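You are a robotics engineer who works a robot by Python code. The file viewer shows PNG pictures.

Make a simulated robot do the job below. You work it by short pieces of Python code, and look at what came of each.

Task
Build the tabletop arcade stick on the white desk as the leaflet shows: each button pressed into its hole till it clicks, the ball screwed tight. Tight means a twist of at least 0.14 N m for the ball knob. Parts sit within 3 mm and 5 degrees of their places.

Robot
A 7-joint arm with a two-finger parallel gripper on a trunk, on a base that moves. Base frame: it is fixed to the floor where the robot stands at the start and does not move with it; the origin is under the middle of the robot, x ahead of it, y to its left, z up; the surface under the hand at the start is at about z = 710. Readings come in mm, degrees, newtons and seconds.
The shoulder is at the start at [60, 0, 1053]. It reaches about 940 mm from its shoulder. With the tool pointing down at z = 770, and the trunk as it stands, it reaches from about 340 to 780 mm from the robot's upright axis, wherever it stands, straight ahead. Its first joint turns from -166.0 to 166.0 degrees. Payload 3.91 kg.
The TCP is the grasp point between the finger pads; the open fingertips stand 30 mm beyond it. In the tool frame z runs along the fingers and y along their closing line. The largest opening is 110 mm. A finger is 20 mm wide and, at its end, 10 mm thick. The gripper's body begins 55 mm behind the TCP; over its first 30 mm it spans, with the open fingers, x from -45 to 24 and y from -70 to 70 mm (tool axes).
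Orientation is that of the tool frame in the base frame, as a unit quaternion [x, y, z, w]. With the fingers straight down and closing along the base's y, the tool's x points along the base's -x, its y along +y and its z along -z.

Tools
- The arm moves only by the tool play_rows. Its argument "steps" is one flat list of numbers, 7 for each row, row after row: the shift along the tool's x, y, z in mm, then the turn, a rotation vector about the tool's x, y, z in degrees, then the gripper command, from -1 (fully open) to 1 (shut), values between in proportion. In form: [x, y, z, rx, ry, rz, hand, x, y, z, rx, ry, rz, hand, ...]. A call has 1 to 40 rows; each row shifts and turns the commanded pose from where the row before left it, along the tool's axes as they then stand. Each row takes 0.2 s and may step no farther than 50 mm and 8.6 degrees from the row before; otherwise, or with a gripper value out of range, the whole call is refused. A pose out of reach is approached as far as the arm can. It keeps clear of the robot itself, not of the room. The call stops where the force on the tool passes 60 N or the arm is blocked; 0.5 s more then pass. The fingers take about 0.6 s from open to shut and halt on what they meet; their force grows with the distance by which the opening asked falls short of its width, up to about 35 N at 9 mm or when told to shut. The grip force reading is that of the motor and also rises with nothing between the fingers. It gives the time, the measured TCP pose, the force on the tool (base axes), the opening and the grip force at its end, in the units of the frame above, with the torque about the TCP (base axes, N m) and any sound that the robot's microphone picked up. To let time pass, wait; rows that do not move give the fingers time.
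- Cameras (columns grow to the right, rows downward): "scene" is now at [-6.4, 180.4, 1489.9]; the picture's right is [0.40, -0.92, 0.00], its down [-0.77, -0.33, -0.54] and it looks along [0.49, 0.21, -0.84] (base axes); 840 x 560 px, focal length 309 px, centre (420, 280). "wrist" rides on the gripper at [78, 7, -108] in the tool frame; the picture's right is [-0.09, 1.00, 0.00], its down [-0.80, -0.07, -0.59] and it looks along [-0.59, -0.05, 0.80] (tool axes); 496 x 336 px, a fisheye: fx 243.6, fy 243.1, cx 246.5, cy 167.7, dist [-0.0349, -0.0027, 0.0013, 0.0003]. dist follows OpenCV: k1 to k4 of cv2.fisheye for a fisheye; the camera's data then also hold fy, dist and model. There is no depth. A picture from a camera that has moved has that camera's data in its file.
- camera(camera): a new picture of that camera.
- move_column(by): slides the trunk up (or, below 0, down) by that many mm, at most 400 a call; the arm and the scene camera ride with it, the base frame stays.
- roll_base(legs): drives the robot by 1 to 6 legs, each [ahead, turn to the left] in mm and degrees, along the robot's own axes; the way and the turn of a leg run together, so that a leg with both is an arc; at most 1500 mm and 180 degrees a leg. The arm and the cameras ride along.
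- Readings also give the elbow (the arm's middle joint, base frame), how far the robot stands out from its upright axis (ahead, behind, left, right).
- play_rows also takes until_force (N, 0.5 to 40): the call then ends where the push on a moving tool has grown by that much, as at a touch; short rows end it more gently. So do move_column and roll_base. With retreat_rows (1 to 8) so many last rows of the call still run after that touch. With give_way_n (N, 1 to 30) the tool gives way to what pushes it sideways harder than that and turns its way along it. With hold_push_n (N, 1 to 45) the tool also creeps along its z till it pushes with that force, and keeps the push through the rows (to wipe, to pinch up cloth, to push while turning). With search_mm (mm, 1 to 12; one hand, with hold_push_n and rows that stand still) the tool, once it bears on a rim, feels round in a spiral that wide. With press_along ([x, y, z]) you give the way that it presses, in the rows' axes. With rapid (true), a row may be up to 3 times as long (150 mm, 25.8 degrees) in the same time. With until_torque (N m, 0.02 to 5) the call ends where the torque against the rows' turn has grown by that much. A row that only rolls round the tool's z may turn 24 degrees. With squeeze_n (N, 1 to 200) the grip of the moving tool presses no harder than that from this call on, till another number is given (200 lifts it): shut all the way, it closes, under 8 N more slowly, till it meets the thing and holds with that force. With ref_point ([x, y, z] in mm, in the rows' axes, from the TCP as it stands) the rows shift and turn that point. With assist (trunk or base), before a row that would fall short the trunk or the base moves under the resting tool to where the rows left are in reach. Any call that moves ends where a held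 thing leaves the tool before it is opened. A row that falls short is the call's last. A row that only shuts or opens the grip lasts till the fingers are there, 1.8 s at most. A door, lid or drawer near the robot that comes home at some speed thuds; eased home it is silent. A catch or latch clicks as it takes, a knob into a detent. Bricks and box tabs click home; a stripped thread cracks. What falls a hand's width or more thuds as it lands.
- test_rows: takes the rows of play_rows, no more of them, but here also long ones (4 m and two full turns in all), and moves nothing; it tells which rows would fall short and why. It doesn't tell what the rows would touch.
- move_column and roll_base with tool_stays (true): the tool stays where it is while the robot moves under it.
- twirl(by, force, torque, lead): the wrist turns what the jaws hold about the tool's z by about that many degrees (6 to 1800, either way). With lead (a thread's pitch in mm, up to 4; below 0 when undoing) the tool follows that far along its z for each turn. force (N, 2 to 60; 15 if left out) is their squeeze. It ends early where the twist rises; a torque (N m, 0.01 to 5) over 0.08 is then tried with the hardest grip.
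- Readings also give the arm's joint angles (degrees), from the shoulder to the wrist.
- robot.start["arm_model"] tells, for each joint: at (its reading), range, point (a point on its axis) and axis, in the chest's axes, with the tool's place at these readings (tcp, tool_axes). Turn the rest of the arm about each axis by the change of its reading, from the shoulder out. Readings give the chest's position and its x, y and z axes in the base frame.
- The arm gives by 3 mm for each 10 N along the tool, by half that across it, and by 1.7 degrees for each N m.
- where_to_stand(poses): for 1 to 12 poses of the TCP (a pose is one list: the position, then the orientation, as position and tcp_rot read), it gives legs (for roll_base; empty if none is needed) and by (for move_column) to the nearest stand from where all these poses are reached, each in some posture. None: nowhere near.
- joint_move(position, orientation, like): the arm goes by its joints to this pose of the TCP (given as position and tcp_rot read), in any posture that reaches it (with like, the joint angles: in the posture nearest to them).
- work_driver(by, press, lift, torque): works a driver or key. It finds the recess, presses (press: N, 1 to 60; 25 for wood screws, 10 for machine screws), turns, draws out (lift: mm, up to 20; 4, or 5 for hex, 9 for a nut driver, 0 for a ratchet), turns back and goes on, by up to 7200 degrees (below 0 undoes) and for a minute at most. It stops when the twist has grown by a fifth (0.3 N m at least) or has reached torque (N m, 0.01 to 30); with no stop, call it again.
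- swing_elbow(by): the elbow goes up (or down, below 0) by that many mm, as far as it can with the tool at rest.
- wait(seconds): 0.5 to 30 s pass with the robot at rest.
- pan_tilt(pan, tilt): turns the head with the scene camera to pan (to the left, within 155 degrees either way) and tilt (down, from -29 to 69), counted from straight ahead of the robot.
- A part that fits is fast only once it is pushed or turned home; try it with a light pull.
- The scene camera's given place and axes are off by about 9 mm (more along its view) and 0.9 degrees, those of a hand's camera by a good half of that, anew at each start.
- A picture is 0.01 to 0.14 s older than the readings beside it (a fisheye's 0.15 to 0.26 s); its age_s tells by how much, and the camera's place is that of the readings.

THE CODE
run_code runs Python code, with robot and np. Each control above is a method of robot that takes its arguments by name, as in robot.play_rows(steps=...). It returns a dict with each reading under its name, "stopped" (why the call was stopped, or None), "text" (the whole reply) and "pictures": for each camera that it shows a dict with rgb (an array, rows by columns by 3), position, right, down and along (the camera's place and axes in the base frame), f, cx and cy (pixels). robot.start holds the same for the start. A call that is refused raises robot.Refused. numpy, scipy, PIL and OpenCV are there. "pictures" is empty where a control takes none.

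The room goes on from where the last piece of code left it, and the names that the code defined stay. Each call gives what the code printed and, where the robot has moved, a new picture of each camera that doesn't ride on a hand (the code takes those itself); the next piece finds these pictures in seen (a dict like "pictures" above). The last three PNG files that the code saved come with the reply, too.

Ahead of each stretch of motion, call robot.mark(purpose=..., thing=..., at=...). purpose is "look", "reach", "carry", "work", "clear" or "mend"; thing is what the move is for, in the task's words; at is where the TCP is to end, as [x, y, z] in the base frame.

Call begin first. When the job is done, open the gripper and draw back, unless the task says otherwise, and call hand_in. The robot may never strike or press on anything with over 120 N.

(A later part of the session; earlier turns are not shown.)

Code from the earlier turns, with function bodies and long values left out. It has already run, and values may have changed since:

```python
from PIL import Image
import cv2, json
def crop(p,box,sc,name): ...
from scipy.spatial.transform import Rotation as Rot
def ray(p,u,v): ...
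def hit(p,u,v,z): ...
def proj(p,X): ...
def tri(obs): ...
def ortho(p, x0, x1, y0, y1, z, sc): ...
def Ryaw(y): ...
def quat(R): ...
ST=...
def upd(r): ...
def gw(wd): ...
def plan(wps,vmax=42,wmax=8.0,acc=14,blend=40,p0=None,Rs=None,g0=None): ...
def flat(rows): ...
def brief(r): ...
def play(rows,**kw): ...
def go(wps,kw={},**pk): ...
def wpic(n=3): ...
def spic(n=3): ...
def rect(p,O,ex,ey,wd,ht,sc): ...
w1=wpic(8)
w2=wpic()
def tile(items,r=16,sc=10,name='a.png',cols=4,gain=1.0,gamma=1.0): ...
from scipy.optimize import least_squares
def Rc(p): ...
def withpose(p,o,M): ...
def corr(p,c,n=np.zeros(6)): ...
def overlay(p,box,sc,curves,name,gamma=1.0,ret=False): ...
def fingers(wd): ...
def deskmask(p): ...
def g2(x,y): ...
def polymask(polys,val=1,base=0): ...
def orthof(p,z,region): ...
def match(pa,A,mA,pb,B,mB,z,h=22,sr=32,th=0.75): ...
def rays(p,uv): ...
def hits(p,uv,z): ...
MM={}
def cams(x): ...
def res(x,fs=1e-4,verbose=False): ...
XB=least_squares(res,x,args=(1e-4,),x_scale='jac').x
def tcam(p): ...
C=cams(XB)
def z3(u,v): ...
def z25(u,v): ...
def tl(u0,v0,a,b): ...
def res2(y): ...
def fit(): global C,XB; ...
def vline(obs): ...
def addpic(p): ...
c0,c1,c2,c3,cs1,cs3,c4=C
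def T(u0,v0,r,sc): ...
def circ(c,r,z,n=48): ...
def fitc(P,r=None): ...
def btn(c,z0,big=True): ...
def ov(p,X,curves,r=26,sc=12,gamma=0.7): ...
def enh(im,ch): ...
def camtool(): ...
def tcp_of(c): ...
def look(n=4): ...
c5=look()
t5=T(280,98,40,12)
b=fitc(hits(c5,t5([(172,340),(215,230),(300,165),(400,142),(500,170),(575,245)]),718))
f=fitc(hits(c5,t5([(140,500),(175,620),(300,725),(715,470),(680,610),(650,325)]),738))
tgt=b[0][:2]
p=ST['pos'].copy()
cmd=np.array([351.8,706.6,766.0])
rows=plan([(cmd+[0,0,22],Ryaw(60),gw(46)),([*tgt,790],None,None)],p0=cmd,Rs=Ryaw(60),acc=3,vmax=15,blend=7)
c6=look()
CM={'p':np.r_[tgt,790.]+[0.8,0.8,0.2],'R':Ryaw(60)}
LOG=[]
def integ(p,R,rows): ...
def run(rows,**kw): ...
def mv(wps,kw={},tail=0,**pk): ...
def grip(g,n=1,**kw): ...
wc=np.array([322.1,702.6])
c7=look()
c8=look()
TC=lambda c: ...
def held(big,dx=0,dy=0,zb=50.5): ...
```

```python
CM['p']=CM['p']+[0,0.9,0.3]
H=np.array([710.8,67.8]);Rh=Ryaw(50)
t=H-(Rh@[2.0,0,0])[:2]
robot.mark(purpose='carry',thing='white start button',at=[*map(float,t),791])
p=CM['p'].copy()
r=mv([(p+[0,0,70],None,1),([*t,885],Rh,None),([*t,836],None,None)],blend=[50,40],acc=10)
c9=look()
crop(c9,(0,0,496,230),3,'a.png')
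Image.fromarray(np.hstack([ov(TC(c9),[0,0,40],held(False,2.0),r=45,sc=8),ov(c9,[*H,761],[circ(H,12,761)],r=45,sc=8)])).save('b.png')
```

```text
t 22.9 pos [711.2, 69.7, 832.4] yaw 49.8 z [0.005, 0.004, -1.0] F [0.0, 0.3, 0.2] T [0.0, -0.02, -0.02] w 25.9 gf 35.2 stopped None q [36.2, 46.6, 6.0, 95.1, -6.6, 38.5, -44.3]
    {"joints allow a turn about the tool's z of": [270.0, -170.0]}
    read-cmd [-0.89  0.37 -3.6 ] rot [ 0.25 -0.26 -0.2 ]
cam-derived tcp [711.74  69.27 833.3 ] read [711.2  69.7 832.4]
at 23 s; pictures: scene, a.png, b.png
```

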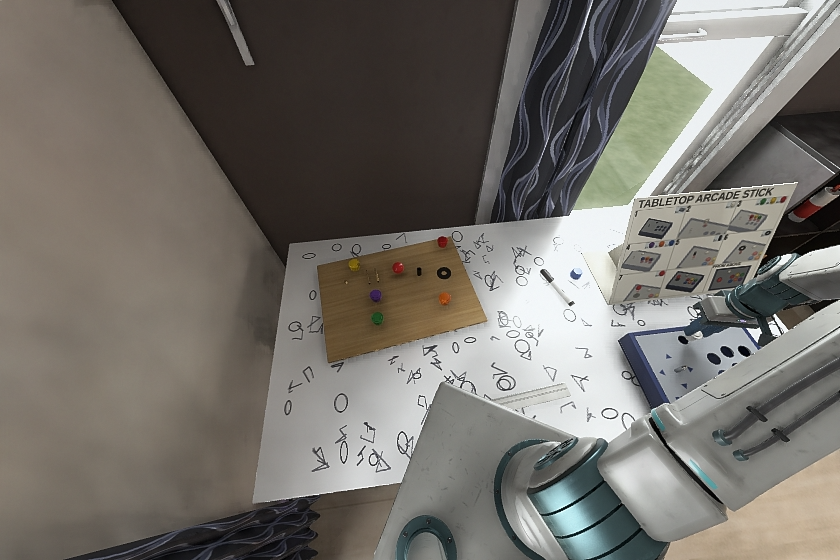

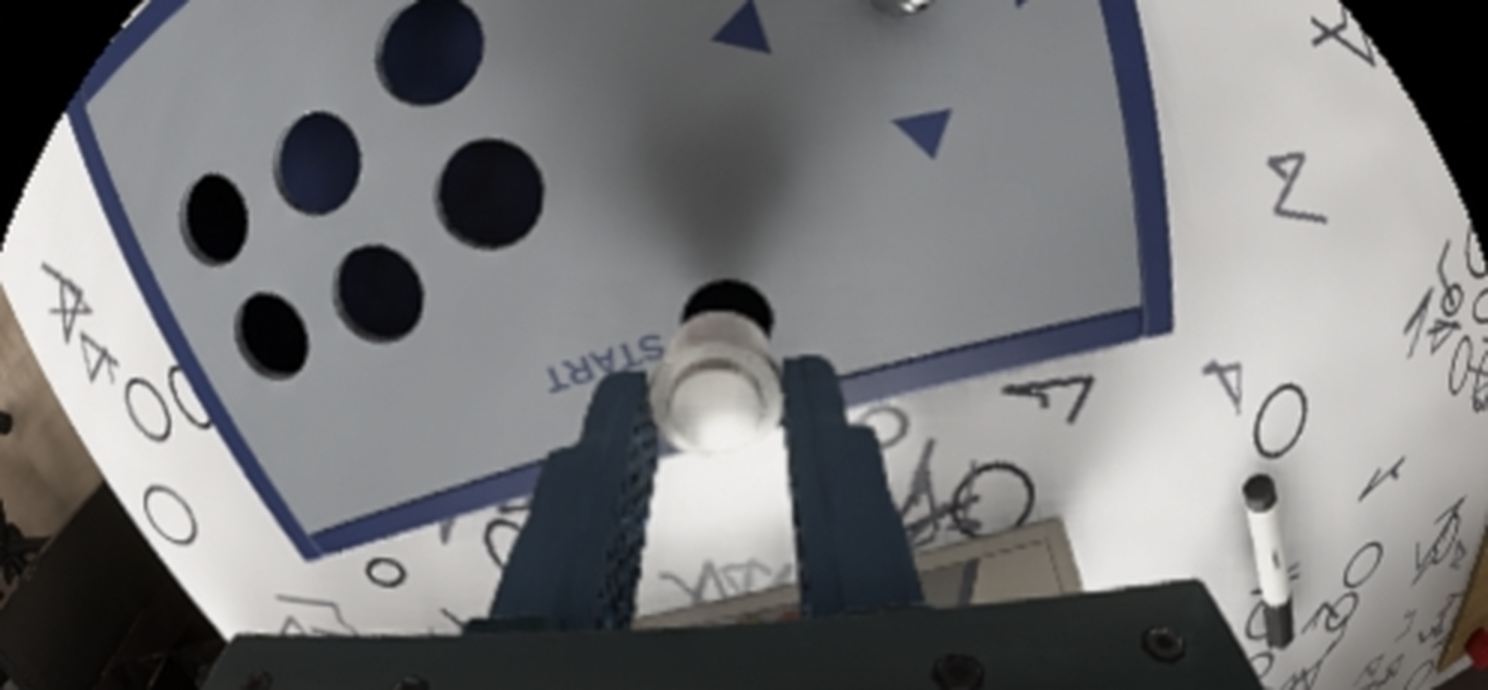

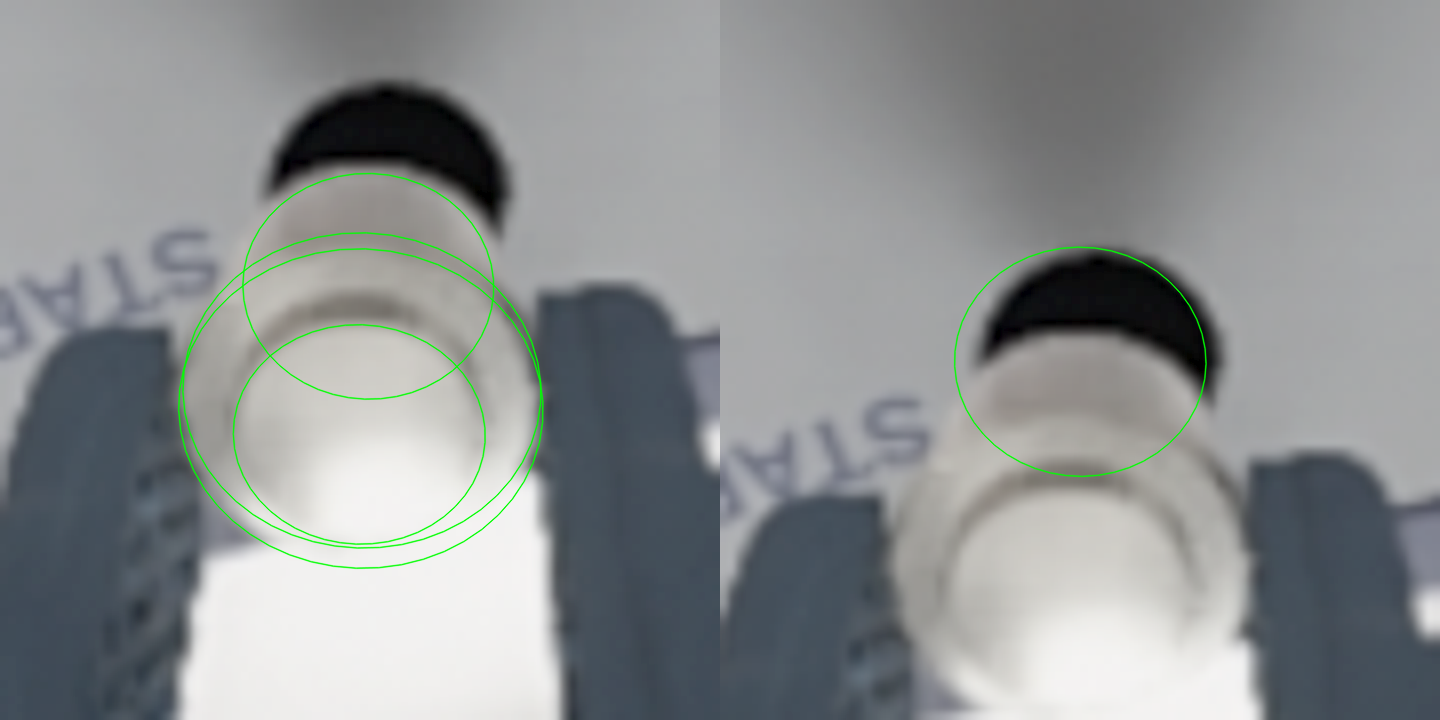

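```python
from scipy.ndimage import map_coordinates, gaussian_filter1d
def edges(p,c,r,z,sign=1,dr=3.5,ang=None,fn=None,mins=6):
    g=p['rgb'].astype(float); g=g.mean(2) if fn is None else fn(g)
    rr=np.arange(r-dr,r+dr,0.05);out=[]
    for t in np.radians(np.arange(0,360,6) if ang is None else ang):
        P=np.c_[c[0]+rr*np.cos(t),c[1]+rr*np.sin(t),np.full(len(rr),z)];uv=proj(p,P)
        if uv.min()<1 or uv[:,0].max()>g.shape[1]-2: continue
        d=sign*gaussian_filter1d(map_coordinates(g,[uv[:,1],uv[:,0]],order=1),9,order=1,mode='nearest')/0.05
        k=d.argmax()
        if 3<k<len(rr)-4 and d[k]>mins: out.append(uv[k])
    return np.array(out)
def fithole(p,c,r,z,ang=None,rfix=None,**kw):
    for dr in (4.5,2.5):
        e=edges(p,c,r,z,dr=dr,ang=ang,**kw);q,sd=fitc(hits(p,e,z),rfix);c=q[:2]
    return q,sd,len(e)
HP={}
for n,uv in dict(start=(503,350),t1=(467,261),t2=(403,256),t3=(348,231),b1=(488,204),b2=(421,199),b3=(364,173)).items():
    q=fithole(c1,hit(c1,*z25(*uv),761)[:2],12 if n=='start' else 15,761);HP[n]=q[0][:2];print(n,q)
addpic(c9['raw'])
m19=[];m12=[]
for n in HP:
    if n=='start': continue
    q=fithole(c9,HP[n],15,761);print(n,q)
    m19.append((proj(c1,[*HP[n],761]),proj(c9,[*q[0][:2],761])))
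def blob(p,u,v,r=9):
    g=p['rgb'].astype(float)[...,0];u=int(round(u));v=int(round(v));v0=max(v-r,0);a=g[v0:v+r+1,u-r:u+r+1];hi=np.percentile(a,60);wg=np.clip((hi-a)/(hi-a.min())-0.25,0,0.5)
    yy,xx=np.mgrid[v0:v+r+1,u-r:u+r+1];return np.array([(xx*wg).sum(),(yy*wg).sum()])/wg.sum()
for a,b,c in [((579,279),(746,31),(146,338)),((605,341),(926,130),(197,339))]:
    A=blob(w1,*z25(*a),6);B=blob(c9,*z3(*b),13);Cc=blob(w2,*z3(*c),4);m19.append((A,B));m12.append((A,Cc))
for a,c in [((649,255),(133,267)),((672,319),(185,262))]: m12.append((blob(w1,*z25(*a),6),blob(w2,*z3(*c),5)))
MM[1,7,'panel']=np.array(m19);MM[1,2,'panel']=np.array(m12)
fit();res(XB,verbose=True)
c0,c1,c2,c3,cs1,cs3,c4,c9b=C
print(XB[18:].reshape(-1,6));print(tcp_of(c9b)[0],ST['pos'])
```

```text
start (array([710.49,  68.67,  11.02]), 0.27, 60)
t1 (array([725.51,   0.54,  14.35]), 0.23, 60)
t2 (array([768.32,  -8.85,  14.2 ]), 0.3, 60)
t3 (array([803.84, -32.1 ,  14.25]), 0.36, 60)
b1 (array([705.61, -36.94,  14.47]), 0.32, 60)
b2 (array([748.37, -46.02,  14.37]), 0.25, 60)
b3 (array([783.73, -69.29,  14.29]), 0.26, 60)
{(0, 7, 'desk'): 7, (1, 7, 'desk'): 5, (2, 7, 'desk'): 12, (3, 7, 'desk'): 4, (4, 7, 'desk'): 12, (5, 7, 'desk'): 10}
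t1 (array([724.26,   1.33,  14.5 ]), 0.35, 60)
t2 (array([767.31,  -8.03,  14.57]), 0.38, 60)
t3 (array([802.81, -31.51,  14.58]), 0.21, 60)
b1 (array([704.74, -35.49,  14.31]), 0.47, 46)
b2 (array([747.54, -44.97,  14.5 ]), 0.54, 60)
b3 (array([782.99, -68.51,  14.49]), 0.54, 60)
cost 139.3733661189555 [  4.57   1.48   8.73   0.33   0.01   0.08   1.27  -9.9    5.01   0.65  -0.46   0.68 708.4  763.68 722.  ] [9.64 0.56] cam in tool [  71.23   10.89 -102.16]
[ 0.04  0.29  0.1  -0.13  0.01 -0.19 -0.29  0.23]
0 1 desk 1 [-0.32, -0.16] 0.36
0 2 desk 14 [0.06, -0.08] 0.21
0 3 desk 5 [-0.08, -0.05] 0.34
0 4 desk 23 [0.04, 0.06] 0.27
0 5 desk 18 [0.02, 0.13] 0.25
1 2 desk 3 [-0.1, -0.11] 0.36
1 4 desk 7 [0.16, 0.16] 0.24
1 5 desk 4 [0.08, 0.68] 0.69
2 3 desk 13 [0.02, -0.07] 0.25
2 4 desk 29 [-0.01, -0.1] 0.35
2 5 desk 21 [0.05, -0.08] 0.32
3 4 desk 14 [-0.06, -0.1] 0.32
3 5 desk 16 [0.15, -0.09] 0.33
4 5 desk 63 [-0.0, -0.03] 0.25
0 6 desk 3 [0.11, 0.12] 0.28
2 6 desk 2 [-0.19, 0.02] 0.22
3 6 desk 8 [0.1, -0.15] 0.19
4 6 desk 2 [0.48, 0.05] 0.5
5 6 desk 10 [-0.07, 0.1] 0.28
0 7 desk 7 [-0.05, -0.01] 0.17
1 7 desk 5 [0.26, 0.49] 0.51
2 7 desk 12 [-0.02, 0.06] 0.18
3 7 desk 4 [0.14, 0.21] 0.26
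4 7 desk 12 [0.01, 0.06] 0.31
5 7 desk 10 [0.12, -0.14] 0.24
1 7 panel 8 [-0.06, -0.27] 0.35
1 2 panel 4 [-0.32, 0.24] 0.45
[[-0.1   0.04  0.07 -0.04 -0.04 -0.05]
 [-0.12  0.08  0.09  0.04 -0.04  0.2 ]
 [ 0.77 -0.26  0.62  0.02  0.21 -0.03]
 [ 1.01 -0.43  0.27  0.05 -0.02 -0.13]
 [-0.37 -0.29  0.29  0.01  0.01  0.01]
 [ 0.38  0.24 -0.28 -0.   -0.01 -0.01]
 [-0.51  0.17 -0.26  0.01 -0.08 -0.  ]
 [-0.73  0.14 -0.96 -0.03 -0.01  0.03]]
[711.98  68.45 834.19] [711.47  69.48 832.85]
at 23 s; pictures: none, as the robot has not moved
```

```python
ZP=763.5
for n in HP:
    if n=='start': q=fithole(c9b,HP[n],12,ZP,ang=np.arange(230-85,230+85,4),rfix=11.7);print(fithole(c9b,HP[n],12,ZP,ang=np.arange(230-85,230+85,4)))
    else: q=fithole(c9b,HP[n],15,ZP)
    q1=fithole(c1,HP[n],12 if n=='start' else 15,ZP);print(n,q,q1);HP[n]=q[0][:2]
tc=TC(c9)
e=edges(tc,[2,0],11.5,50,sign=-1,ang=np.arange(-45,46,5));print('foot',fitc(hits(tc,e,50)),fitc(hits(tc,e,50),11.6))
Image.fromarray(overlay(c9b,(40,0,300,150),5,[circ(HP[n],12 if n=='start' else 15,ZP) for n in HP],None,0.7,True)).save('a.png')
pos,R=tcp_of(c9b);print('hole in tool',R.T@(np.r_[HP['start'],ZP]-pos))
```

```text
(array([709.63,  67.83,  11.56]), 0.14, 43)
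start (array([709.75,  67.95]), 0.14, 43) (array([709.68,  67.9 ,  10.96]), 0.26, 60)
t1 (array([724.3 ,   0.34,  14.42]), 0.34, 60) (array([724.55,   0.17,  14.25]), 0.22, 60)
t2 (array([767.1 ,  -8.96,  14.48]), 0.37, 60) (array([767.04,  -9.19,  14.1 ]), 0.29, 60)
t3 (array([802.37, -32.31,  14.49]), 0.2, 60) (array([802.27, -32.3 ,  14.15]), 0.35, 60)
b1 (array([704.86, -36.24,  14.21]), 0.46, 46) (array([704.78, -37.06,  14.37]), 0.31, 60)
b2 (array([747.4 , -45.68,  14.41]), 0.53, 60) (array([747.22, -46.1 ,  14.26]), 0.25, 60)
b3 (array([782.61, -69.05,  14.39]), 0.52, 60) (array([782.28, -69.23,  14.19]), 0.26, 60)
foot (array([ 2.3 ,  0.06, 11.5 ]), 0.12) (array([23.69,  1.17]), 1.79)
hole in tool [ 2.3   1.39 70.68]
at 23 s; pictures: a.png
```

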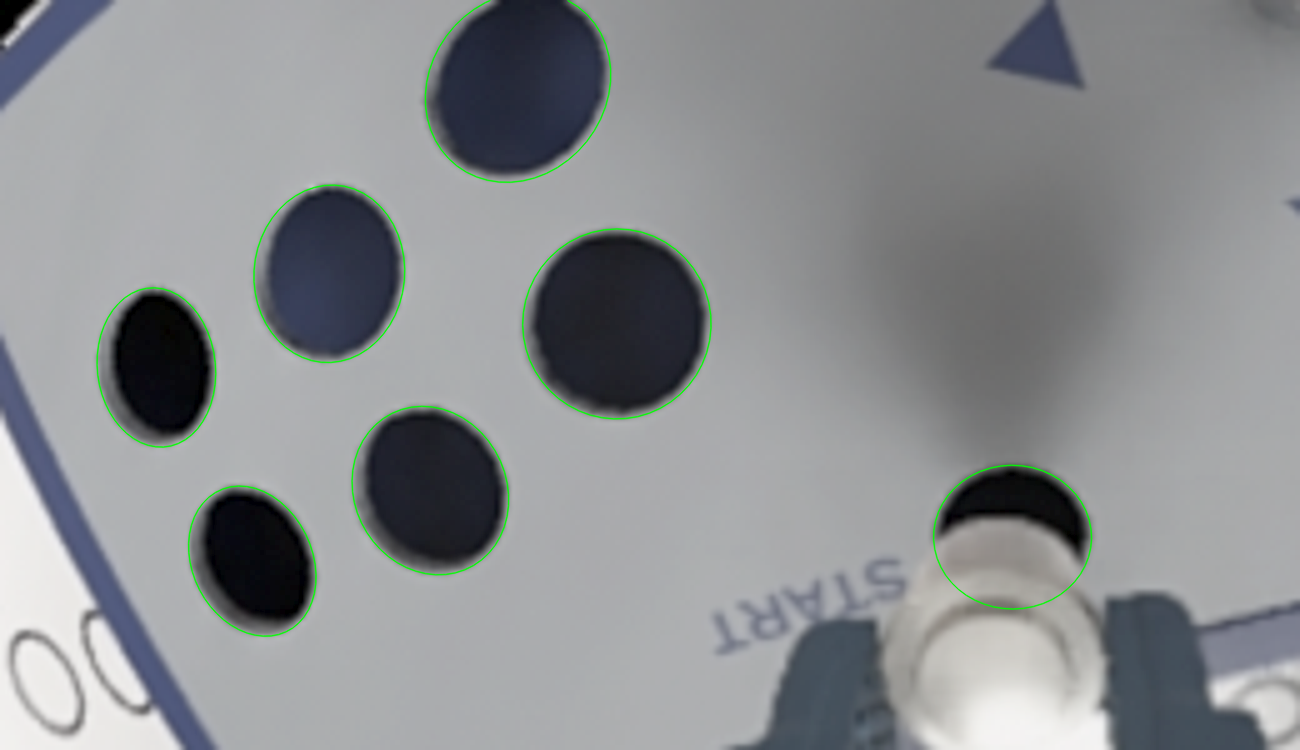

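```python
def fitc(P,r=None,c0=None):
    P=P[:,:2]
    a=np.linalg.lstsq(np.c_[2*P,np.ones(len(P))],(P**2).sum(1),rcond=None)[0];c=a[:2] if c0 is None else np.array(c0[:2],float);r0=np.linalg.norm(P-c,axis=1).mean()
    if r is None:
        o=least_squares(lambda q:np.linalg.norm(P-q[:2],axis=1)-q[2],[*c,r0],loss='soft_l1',f_scale=0.2)
    else: o=least_squares(lambda q:np.linalg.norm(P-q[:2],axis=1)-r,c,loss='soft_l1',f_scale=0.2)
    return o.x,round(float(o.fun.std()),2)
def fithole(p,c,r,z,ang=None,rfix=None,drs=(4.5,2.5),**kw):
    for dr in drs:
        e=edges(p,c,r,z,dr=dr,ang=ang,**kw);q,sd=fitc(hits(p,e,z),rfix,c);c=q[:2]
    return q,sd,len(e)
d=R@np.array([0,1.33,17.5])
r=mv([(CM['p']+d,None,1)],acc=4,vmax=8)
c10=look()
Image.fromarray(np.hstack([ov(TC(c10),[0,0,45],[circ([2.3,0.06],11.5,50)],r=30,sc=12),ov(TC(c10),[0,0,45],[],r=30,sc=12)])).save('b.png')
for n in ['t1','t2','t3','b2','b3']: print(n,fithole(c10,HP[n],15,ZP)[0][:2]-HP[n])
print('foot',c10['tcp']+c10['R']@[2.3,0.06,50.5]-np.r_[HP['start'],ZP])
```

```text
t 24.3 pos [710.6, 70.4, 816.4] yaw 49.9 z [0.004, 0.006, -1.0] F [0.9, 0.2, -0.2] T [-0.01, 0.01, -0.03] w 25.9 gf 35.1 stopped None q [35.9, 48.4, 5.8, 95.0, -6.8, 36.7, -44.0]
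    {"joints allow a turn about the tool's z of": [270.0, -170.0]}
    read-cmd [-0.55  0.12 -2.1 ] rot [ 0.35 -0.21 -0.1 ]
cam-derived tcp [710.32  70.59 816.1 ] read [710.6  70.4 816.4]
t1 [-0.64 -0.3 ]
t2 [-0.65 -0.14]
t3 [-0.73 -0.12]
b2 [-0.69 -0.47]
b3 [-0.66 -0.29]
foot [-0.66  1.1   2.24]
at 24 s; pictures: scene, b.png
```

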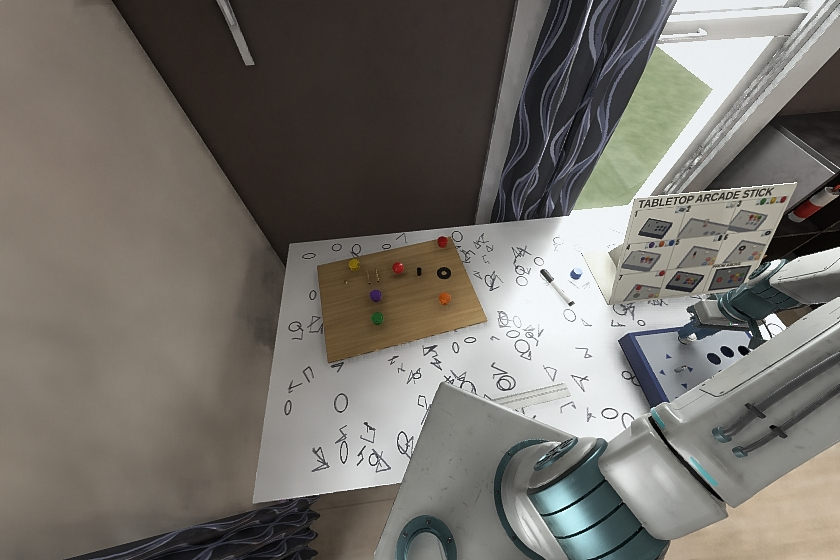

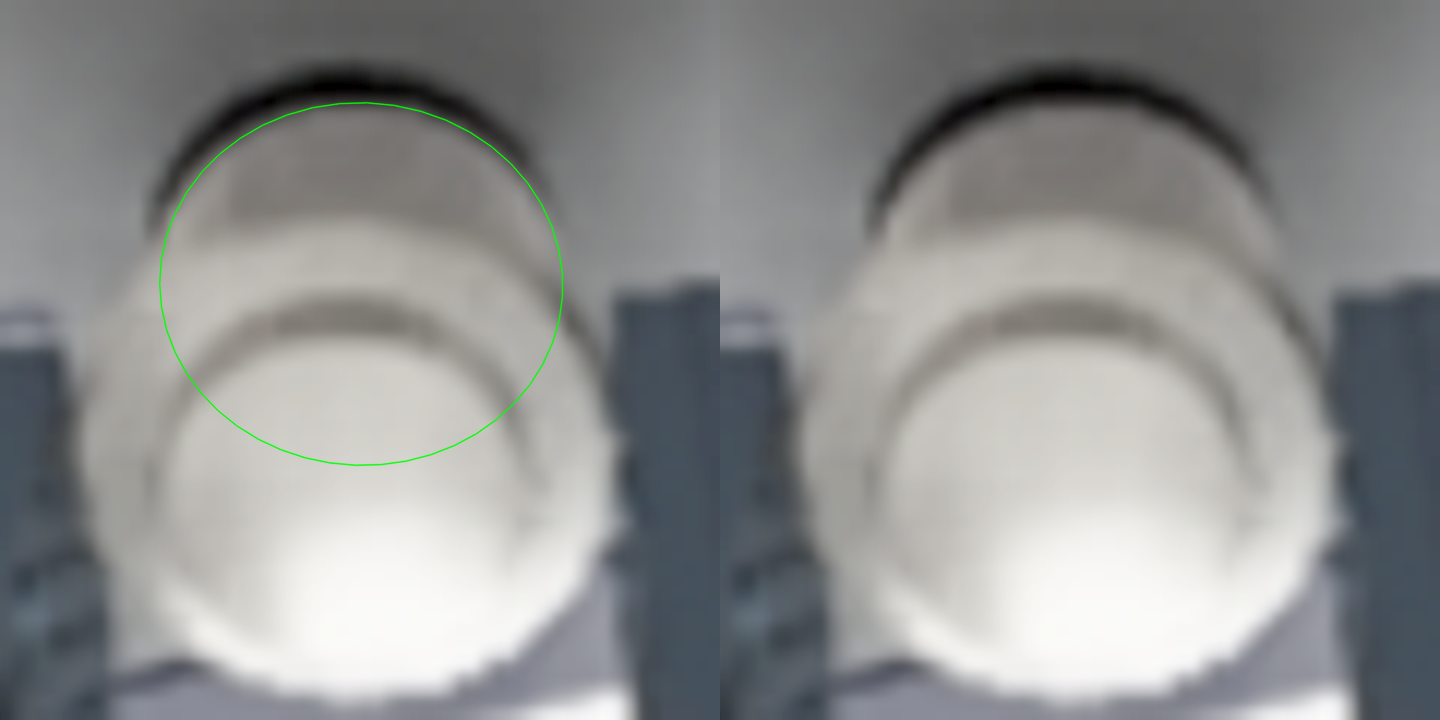

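```python
def wrow(d,g=1.0): return [*(CM['R'].T@np.array(d,float)),0,0,0,g]
robot.mark(purpose='work',thing='white start button',at=[711,69,793])
rows=[wrow([0,-1.2,-1])]+[wrow([0,0,-1.5])]*2+[wrow([0,0,-3])]*6
r=run(rows,until_force=5);print(r['text'])
c11=look()
Image.fromarray(np.hstack([ov(TC(c11),[0,0,35],held(False,2.3),r=45,sc=8),ov(TC(c11),[0,0,35],[],r=45,sc=8)])).save('b.png')
```

```text
t 26.5 pos [711.0, 69.2, 794.7] yaw 49.9 z [0.006, 0.007, -1.0] F [1.3, 2.5, 1.1] T [0.02, -0.02, 0.01] w 25.9 gf 34.8 stopped None q [35.9, 50.7, 5.6, 94.6, -6.9, 34.7, -44.1]
    {"joints allow a turn about the tool's z of": [270.0, -170.0]}
    read-cmd [-0.15  0.12 -1.8 ] rot [ 0.4  -0.32 -0.1 ]
time_s: 26.5
position: [711.0, 69.2, 794.7]
tcp_rot: [-0.422, 0.907, 0.002, 0.004]
ft_force: [1.3, 2.5, 1.1]
torque: [0.02, -0.02, 0.01]
width: 25.9
grasp_force: 34.8
joint angles: [35.9, 50.7, 5.6, 94.6, -6.9, 34.7, -44.1]
elbow: [478.7, 48.9, 1264.1]
joints allow a turn about the tool's z of: [270.0, -170.0]
trunk travel left (down, up): [-498.0, 112.0]
robot x, y, heading: [110.1, 35.8, 32.3]
stands out: [584.0, 255.0, 269.0, 350.0]
chest position: [111.8, 32.5, 1053.5]
chest axes: [[0.844, 0.5364, -0.0002], [-0.5364, 0.844, -0.0001], [0.0001, 0.0002, 1.0]]
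head pan, tilt: [23.3, 57.5]
cam-derived tcp [711.44  69.93 795.38] read [711.   69.2 794.7]
at 27 s; pictures: scene, b.png
```

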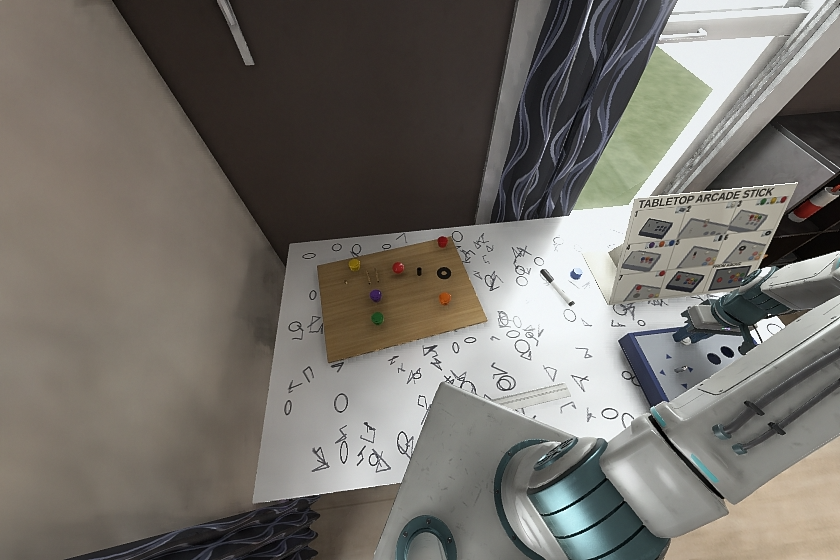

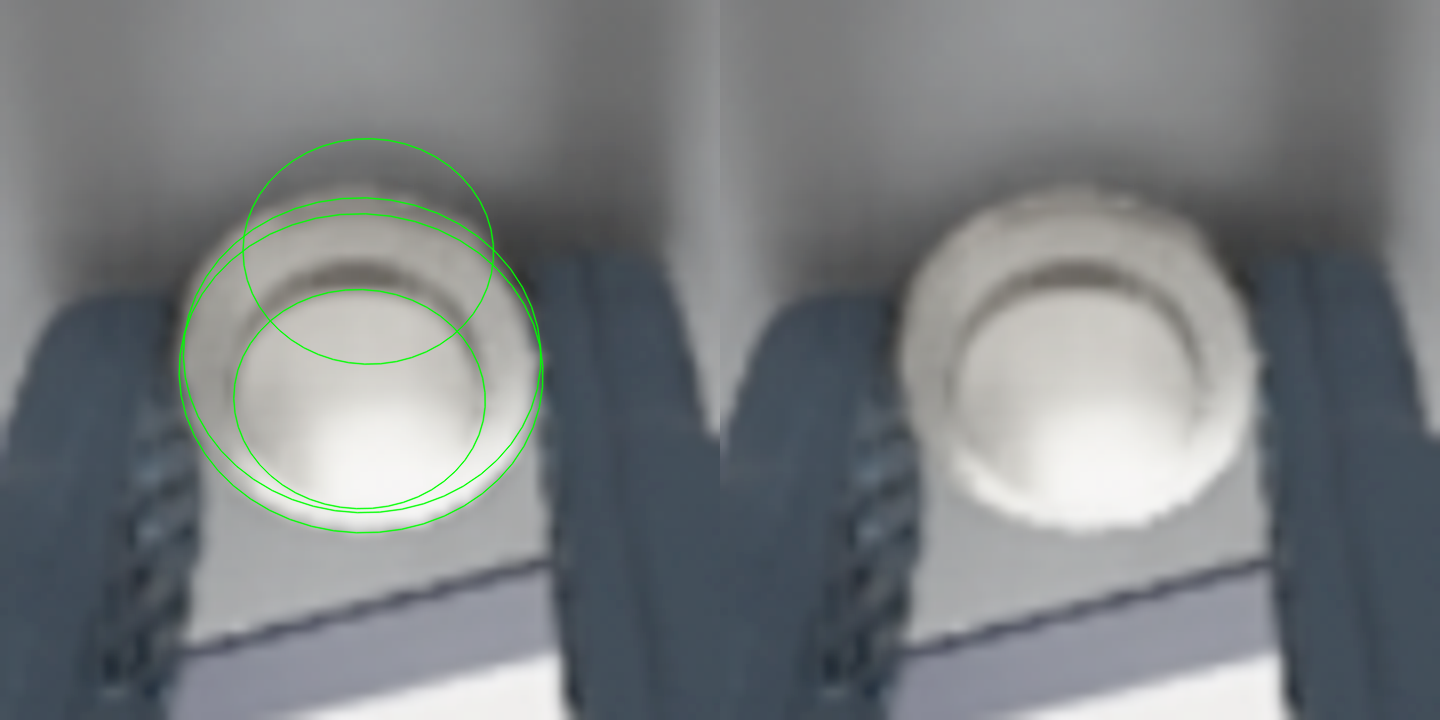

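```python
r=run([wrow([0.03,0.05,-1.3])]*6+[wrow([0,0,0])]*2);print(r['text'])
c12=look()
Image.fromarray(np.hstack([ov(TC(c12),[0,0,35],held(False,2.3),r=45,sc=8),ov(TC(c12),[0,0,35],[],r=45,sc=8)])).save('b.png')
```

```text
t 28.2 pos [711.1, 69.3, 794.6] yaw 49.8 z [0.002, 0.005, -1.0] F [-4.1, 2.6, 18.7] T [-0.09, 0.22, -0.02] w 25.9 gf 35.3 stopped None q [35.6, 51.0, 5.4, 94.0, -7.1, 35.3, -43.9]
    {'mean force': [-4.74, 1.9, 17.98], "joints allow a turn about the tool's z of": [270.0, -170.0]}
    read-cmd [-0.23 -0.08  5.9 ] rot [ 0.3  -0.11 -0.2 ]
time_s: 28.2
position: [711.1, 69.3, 794.6]
tcp_rot: [-0.421, 0.907, 0.002, 0.002]
ft_force: [-4.1, 2.6, 18.7]
mean force: [-4.74, 1.9, 17.98]
torque: [-0.09, 0.22, -0.02]
width: 25.9
grasp_force: 35.3
joint angles: [35.6, 51.0, 5.4, 94.0, -7.1, 35.3, -43.9]
elbow: [482.2, 50.9, 1262.4]
joints allow a turn about the tool's z of: [270.0, -170.0]
trunk travel left (down, up): [-498.0, 112.0]
robot x, y, heading: [110.0, 35.8, 32.3]
stands out: [586.0, 255.0, 270.0, 350.0]
chest position: [108.8, 31.9, 1052.4]
chest axes: [[0.8442, 0.536, 0.0013], [-0.536, 0.8442, -0.0009], [-0.0015, 0.0001, 1.0]]
head pan, tilt: [23.3, 57.5]
cam-derived tcp [712.22  69.83 794.51] read [711.1  69.3 794.6]
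at 28 s; pictures: scene, b.png
```

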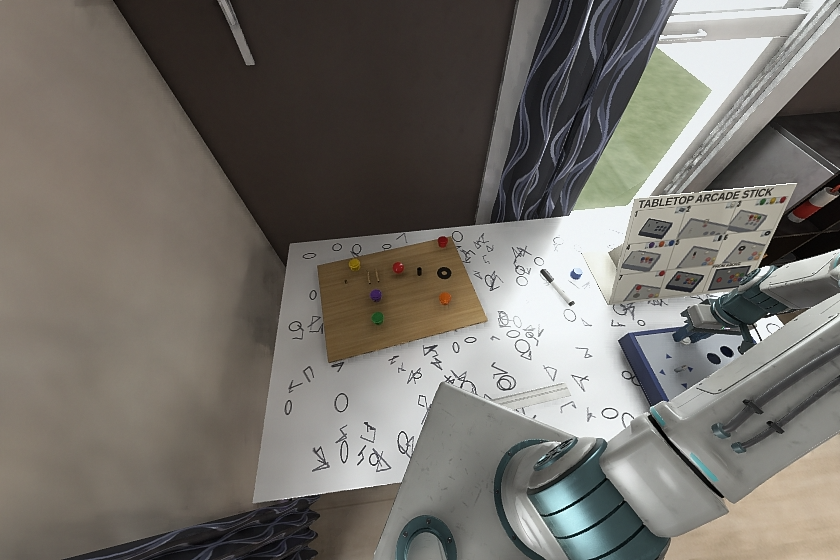

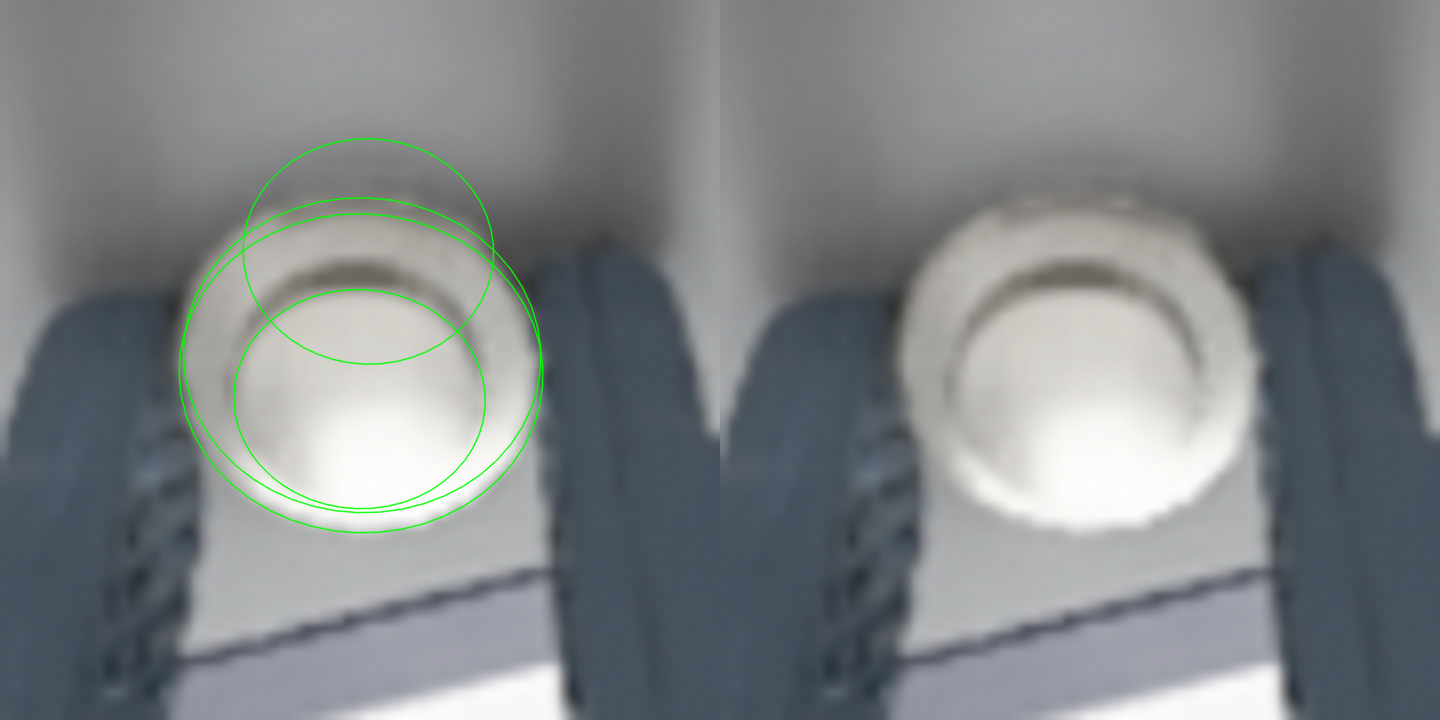

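```python
dx=(CM['R']@[2.3,0,0])
rows=[wrow([0,0,5],1),wrow([0,0,1],gw(32)),wrow([0,0,0.5],gw(32)),wrow([0,0,0.5],gw(32)),wrow([0,0,4],gw(32)),wrow(dx/2+[0,0,5],gw(32)),wrow(dx/2+[0,0,3],gw(32))]
r=run(rows)
c13=look()
Image.fromarray(np.hstack([ov(c13,[*HP['start'],ZP],btn(HP['start'],ZP-20,False),r=45,sc=8),ov(c13,[*HP['start'],ZP],[],r=45,sc=8)])).save('b.png')
print(r['text'])
```

```text
t 30.1 pos [710.8, 68.2, 805.1] yaw 49.8 z [0.001, 0.003, -1.0] F [-0.2, -0.5, 0.3] T [-0.05, -0.01, 0.03] w 32.1 gf 0.1 stopped None q [36.0, 49.6, 5.5, 94.7, -7.0, 36.0, -44.2]
    {"joints allow a turn about the tool's z of": [270.0, -170.0]}
    read-cmd [ 0.95  0.58 -2.6 ] rot [ 0.15 -0.06 -0.2 ]
cam-derived tcp [711.63  66.63 805.81] read [710.8  68.2 805.1]
time_s: 30.1
position: [710.8, 68.2, 805.1]
tcp_rot: [-0.421, 0.907, 0.001, 0.001]
ft_force: [-0.2, -0.5, 0.3]
torque: [-0.05, -0.01, 0.03]
width: 32.1
grasp_force: 0.1
joint angles: [36.0, 49.6, 5.5, 94.7, -7.0, 36.0, -44.2]
elbow: [476.0, 48.2, 1270.9]
joints allow a turn about the tool's z of: [270.0, -170.0]
trunk travel left (down, up): [-498.0, 112.0]
robot x, y, heading: [110.0, 35.8, 32.3]
stands out: [584.0, 255.0, 269.0, 352.0]
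chest position: [109.9, 32.2, 1054.3]
chest axes: [[0.8441, 0.5362, 0.0], [-0.5362, 0.8441, 0.0001], [0.0, -0.0001, 1.0]]
head pan, tilt: [23.3, 57.5]
at 30 s; pictures: scene, b.png
```

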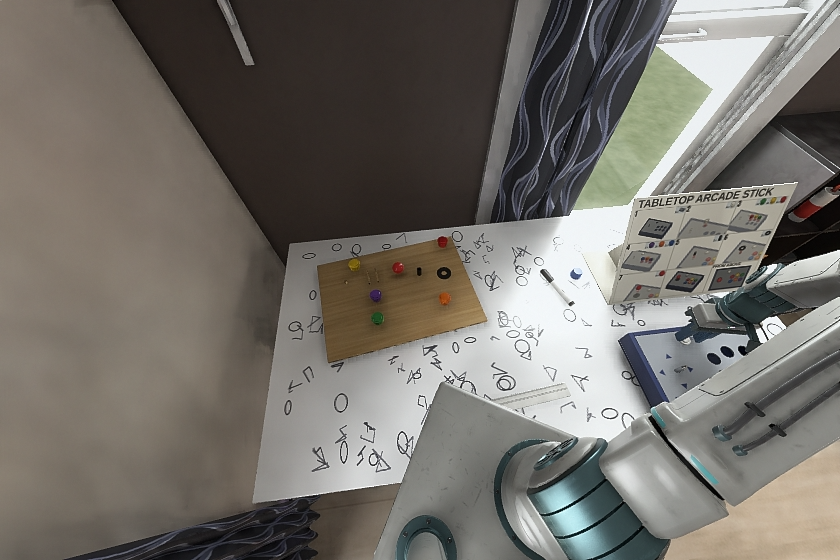

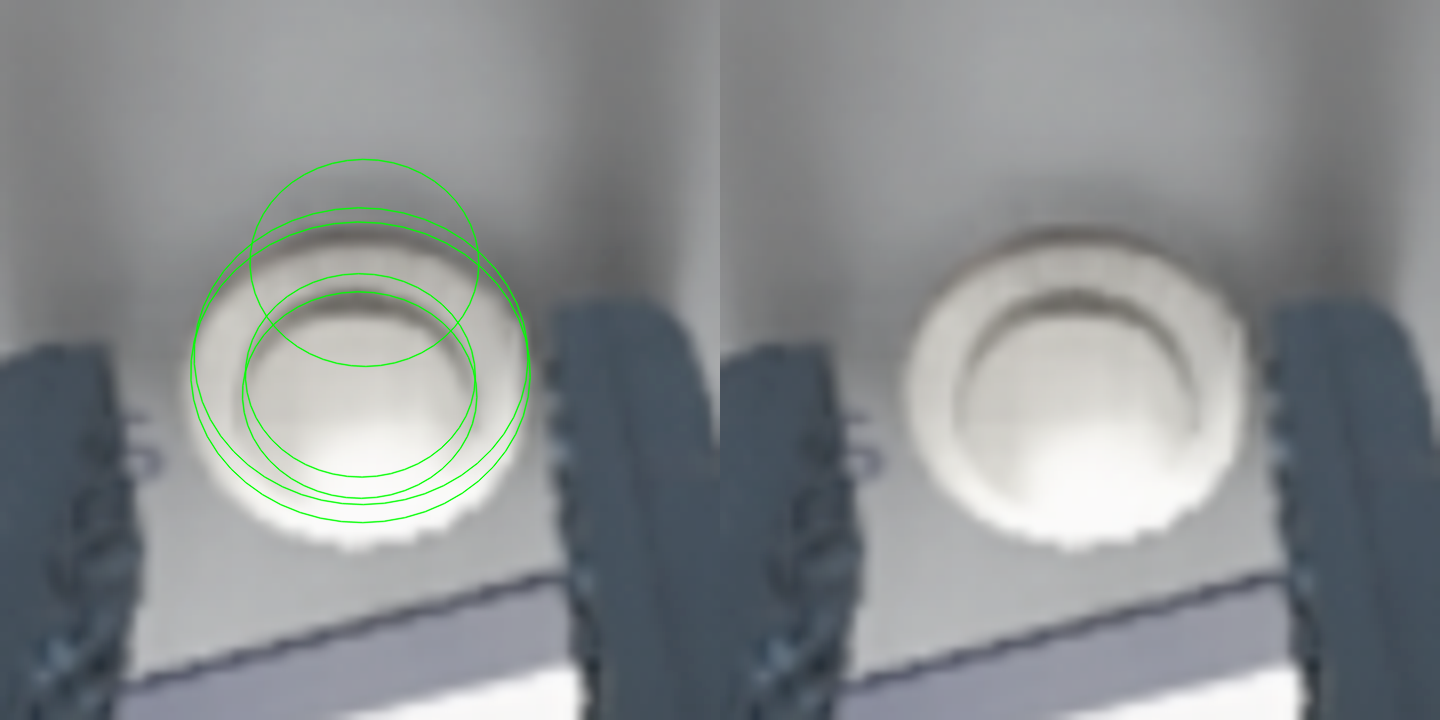

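```python
# panel model: edge points with normals, taken from two earlier pictures
PC=[hit(c1,*z25(*uv),ZP)[:2] for uv in [(638,427),(762,220),(351,63),(287,304)]]
print(np.array(PC))
def handmask(p,wd=None,heldr=0):
    wd=p['width'] if wd is None else wd
    m=np.ones((336,496),np.uint8);m[190:]=0;tc=TC(p)
    yy,xx=np.mgrid[:336,:496];m[np.hypot(xx-246.5,yy-167.7)>252]=0
    for sg in (1,-1):
        P=[[x_,sg*(wd/2+y_),z_] for x_ in(-12,12) for y_,z_ in[(-1,32),(12,32),(-1,-50),(20,-50),(20,8)]]
        cv2.fillConvexPoly(m,cv2.convexHull(proj(tc,np.array(P,float)).astype(np.int32)),0)
    if heldr: cv2.fillConvexPoly(m,cv2.convexHull(proj(tc,np.vstack([circ([1,0],heldr,52),circ([0,0],heldr+3,24)])).astype(np.int32)),0)
    return m
def scan(p,P,N,dr,mask=None,fn=None,mins=4):
    g=p['rgb'].astype(float);g=g.mean(2) if fn is None else fn(g)
    ss=np.arange(-dr,dr+1e-6,0.1)
    Q=P[:,None,:]+ss[None,:,None]*N[:,None,:];uv=proj(p,Q)
    v=map_coordinates(g,[uv[...,1],uv[...,0]],order=1,mode='nearest')
    d=gaussian_filter1d(v,4.5,order=1,axis=1,mode='nearest')/0.1;k=d.argmax(1);i=np.arange(len(P))
    ok=(k>1)&(k<len(ss)-2)&(d[i,k]>mins)&(uv.min((1,2))>1)&(uv[...,0].max(1)<494)&(uv[...,1].max(1)<330)
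    if mask is not None: ok&=map_coordinates(mask,[uv[...,1],uv[...,0]],order=0).min(1)>0
    return uv[i,k],ok
def polyedges(V,step,trim,inward):
    out=[];V=np.array(V);c=V.mean(0)
    for a,b in zip(V,np.roll(V,-1,0)):
        L=np.linalg.norm(b-a);t=(b-a)/L;n=np.array([-t[1],t[0]]);n*=np.sign(n@(c-a))*(1 if inward else -1)
        s_=np.arange(trim,L-trim,step);out.append((np.c_[a+s_[:,None]*t,np.full(len(s_),ZP)],np.tile([*n,0],(len(s_),1))))
    return out
def refinepoly(V,step,trim,inward,pics,dr=2.5):
    for it in range(3):
        Ls=[]
        for P,N in polyedges(V,step,trim,inward):
            for p,m in pics:
                uv,ok=scan(p,P,N,dr,m)
                if ok.mean()>0.4: break
            X=hits(p,uv[ok],ZP)[:,:2];vx,vy,x0,y0=cv2.fitLine(X.astype(np.float32),cv2.DIST_HUBER,0.3,0.01,0.01).ravel();Ls.append(([-vy,vx],-vy*x0+vx*y0))
        V=[np.linalg.solve(np.array([Ls[i-1][0],Ls[i][0]],float),[Ls[i-1][1],Ls[i][1]]) for i in range(len(Ls))]
    return np.array(V)
pics=[(c9b,handmask(c9b,heldr=14)),(c1,handmask(c1))]
PC=refinepoly(PC,4,6,True,pics);print(PC,np.linalg.norm(PC-np.roll(PC,1,0),axis=1))
TR=[refinepoly([hit(c9b,*z3(*uv),ZP)[:2] for uv in V],1,2.5,False,pics[:1],2) for V in [[(891,121),(952,109),(934,159)],[(711,40),(753,0),(772,53)]]]
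print(TR)
FILLED={'start'}
def register(c,heldr=0,show=None):
    mask=handmask(c,heldr=heldr)
    for n in FILLED:
        if n in HP: cv2.fillConvexPoly(mask,cv2.convexHull(proj(c,np.vstack([circ(HP[n],18,ZP),circ(HP[n],15,ZP+8)])).astype(np.int32)),0)
    E=polyedges(PC,4,6,True)+sum([polyedges(V,1.5,2.5,False) for V in TR],[])
    for n,h in HP.items():
        if n in FILLED: continue
        a0=np.arctan2(*(c['position'][:2]-h)[::-1]);t=a0+np.radians(np.arange(-80,81,8));N=np.c_[np.cos(t),np.sin(t),0*t]
        E.append((np.r_[h,ZP]+N*RH,N))
    P=np.vstack([e[0] for e in E]);N=np.vstack([e[1] for e in E]);t,M=camtool()
    def cam(x):
        R=Rot.from_rotvec(np.radians(x[3:])).as_matrix()@c['R'];q=withpose(c,c['tcp']+x[:3]+R@t,R@M);q['tcp']=c['tcp']+x[:3];q['R']=R;return q
    x=np.zeros(6)
    for dr in (4,2):
        uv,ok=scan(cam(x),P,N,dr,mask)
        def f(x):
            e=((hits(cam(x),uv[ok],ZP)-P[ok])*N[ok]).sum(1)/0.5;e=np.sign(e)*np.sqrt(np.log1p(e**2))
            return np.r_[e,x/[3,3,1,.07,.07,.3]]
        o=least_squares(f,x);x=o.x
    q=cam(x);e=((hits(q,uv[ok],ZP)-P[ok])*N[ok]).sum(1)
    print('register',x,'n',ok.sum(),'mad',np.median(np.abs(e)).round(2),'tcp',q['tcp'])
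    if show: overlay(q,(0,0,496,210),3,[[X] for X in P[ok]],show,0.7)
    return q
# hole middles from their near rims only (the far rim shows the inner wall)
for n in ['t1','t2','t3','b1','b2','b3']:
    X=[]
    for p in (c9b,c1):
        a0=np.degrees(np.arctan2(*(p['position'][:2]-HP[n])[::-1]));X.append(hits(p,edges(p,HP[n],14.7,ZP,dr=2,ang=a0+np.arange(-85,86,5)),ZP))
    print(n,HP[n],fitc(X[0]),fitc(X[0],14.7),fitc(X[1]))
```

```text
[[ 619.91  138.6 ]
 [ 536.68  -17.6 ]
 [ 778.97 -142.82]
 [ 866.27   13.83]]
[[ 620.81  141.19]
 [ 537.61  -14.75]
 [ 780.68 -145.03]
 [ 864.53   11.59]] [276.03 176.75 275.78 177.65]
[array([[644.64,  57.43],
       [631.34,  64.59],
       [643.46,  71.3 ]]), array([[660.98,  14.78],
       [646.89,  13.84],
       [653.72,  26.85]])]
t1 [724.3    0.34] (array([724.37,   0.15,  14.53]), 0.09) (array([724.57,   0.08]), 0.11) (array([724.41,   0.16,  14.2 ]), 0.21)
t2 [767.1   -8.96] (array([767.04,  -9.03,  14.49]), 0.09) (array([767.3,  -9.1]), 0.12) (array([767.02,  -9.12,  14.1 ]), 0.26)
t3 [802.37 -32.31] (array([802.11, -32.21,  14.31]), 0.13) (array([802.57, -32.39]), 0.19) (array([802.29, -32.19,  14.19]), 0.33)
b1 [704.86 -36.24] (array([704.7 , -36.85,  14.65]), 0.06) (array([704.72, -36.91]), 0.06) (array([704.43, -37.48,  13.96]), 0.28)
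b2 [747.4  -45.68] (array([747.3 , -45.93,  14.52]), 0.1) (array([747.47, -46.08]), 0.12) (array([747.2 , -46.12,  14.28]), 0.28)
b3 [782.61 -69.05] (array([782.27, -68.97,  14.23]), 0.16) (array([782.76, -69.34]), 0.25) (array([782.41, -69.28,  14.23]), 0.26)
at 30 s; pictures: none, as the robot has not moved
```

```python
HP.update(start=np.array([709.6,67.8]),t1=np.array([724.37,0.15]),t2=np.array([767.04,-9.05]),t3=np.array([802.3,-32.25]),b1=np.array([704.7,-36.9]),b2=np.array([747.3,-46.0]),b3=np.array([782.5,-69.2]));RH=14.5
for c in (c9,c10,c11,c12): q=register(c,14);print('   hole in tool',q['R'].T@(np.r_[HP['start'],ZP]-q['tcp']))
q=register(c13,show='a.png')
Image.fromarray(np.hstack([ov(q,[*HP['start'],ZP],btn(HP['start'],ZP-20,False)[1:],r=30,sc=12),ov(q,[*HP['start'],ZP],[],r=30,sc=12)])).save('b.png')
```

```text
register [ 0.54 -1.05  1.35  0.03  0.02  0.  ] n 260 mad 0.07 tcp [712.02  68.43 834.2 ]
   hole in tool [ 2.5   1.44 70.68]
register [ 0.93  0.07 -0.34 -0.02 -0.02 -0.  ] n 250 mad 0.1 tcp [711.39  70.57 815.9 ]
   hole in tool [ 3.59 -0.45 52.38]
register [-0.13 -0.22  1.27  0.03  0.03  0.  ] n 227 mad 0.09 tcp [711.09  69.34 796.31]
   hole in tool [ 2.41  0.12 32.79]
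register [-0.48 -0.07  0.57 -0.06 -0.01  0.05] n 226 mad 0.1 tcp [711.18  69.49 795.13]
   hole in tool [ 2.42  0.09 31.62]
register [-0.47 -0.05 -1.86 -0.02  0.    0.08] n 246 mad 0.09 tcp [710.74  67.37 803.6 ]
at 30 s; pictures: a.png, b.png
```

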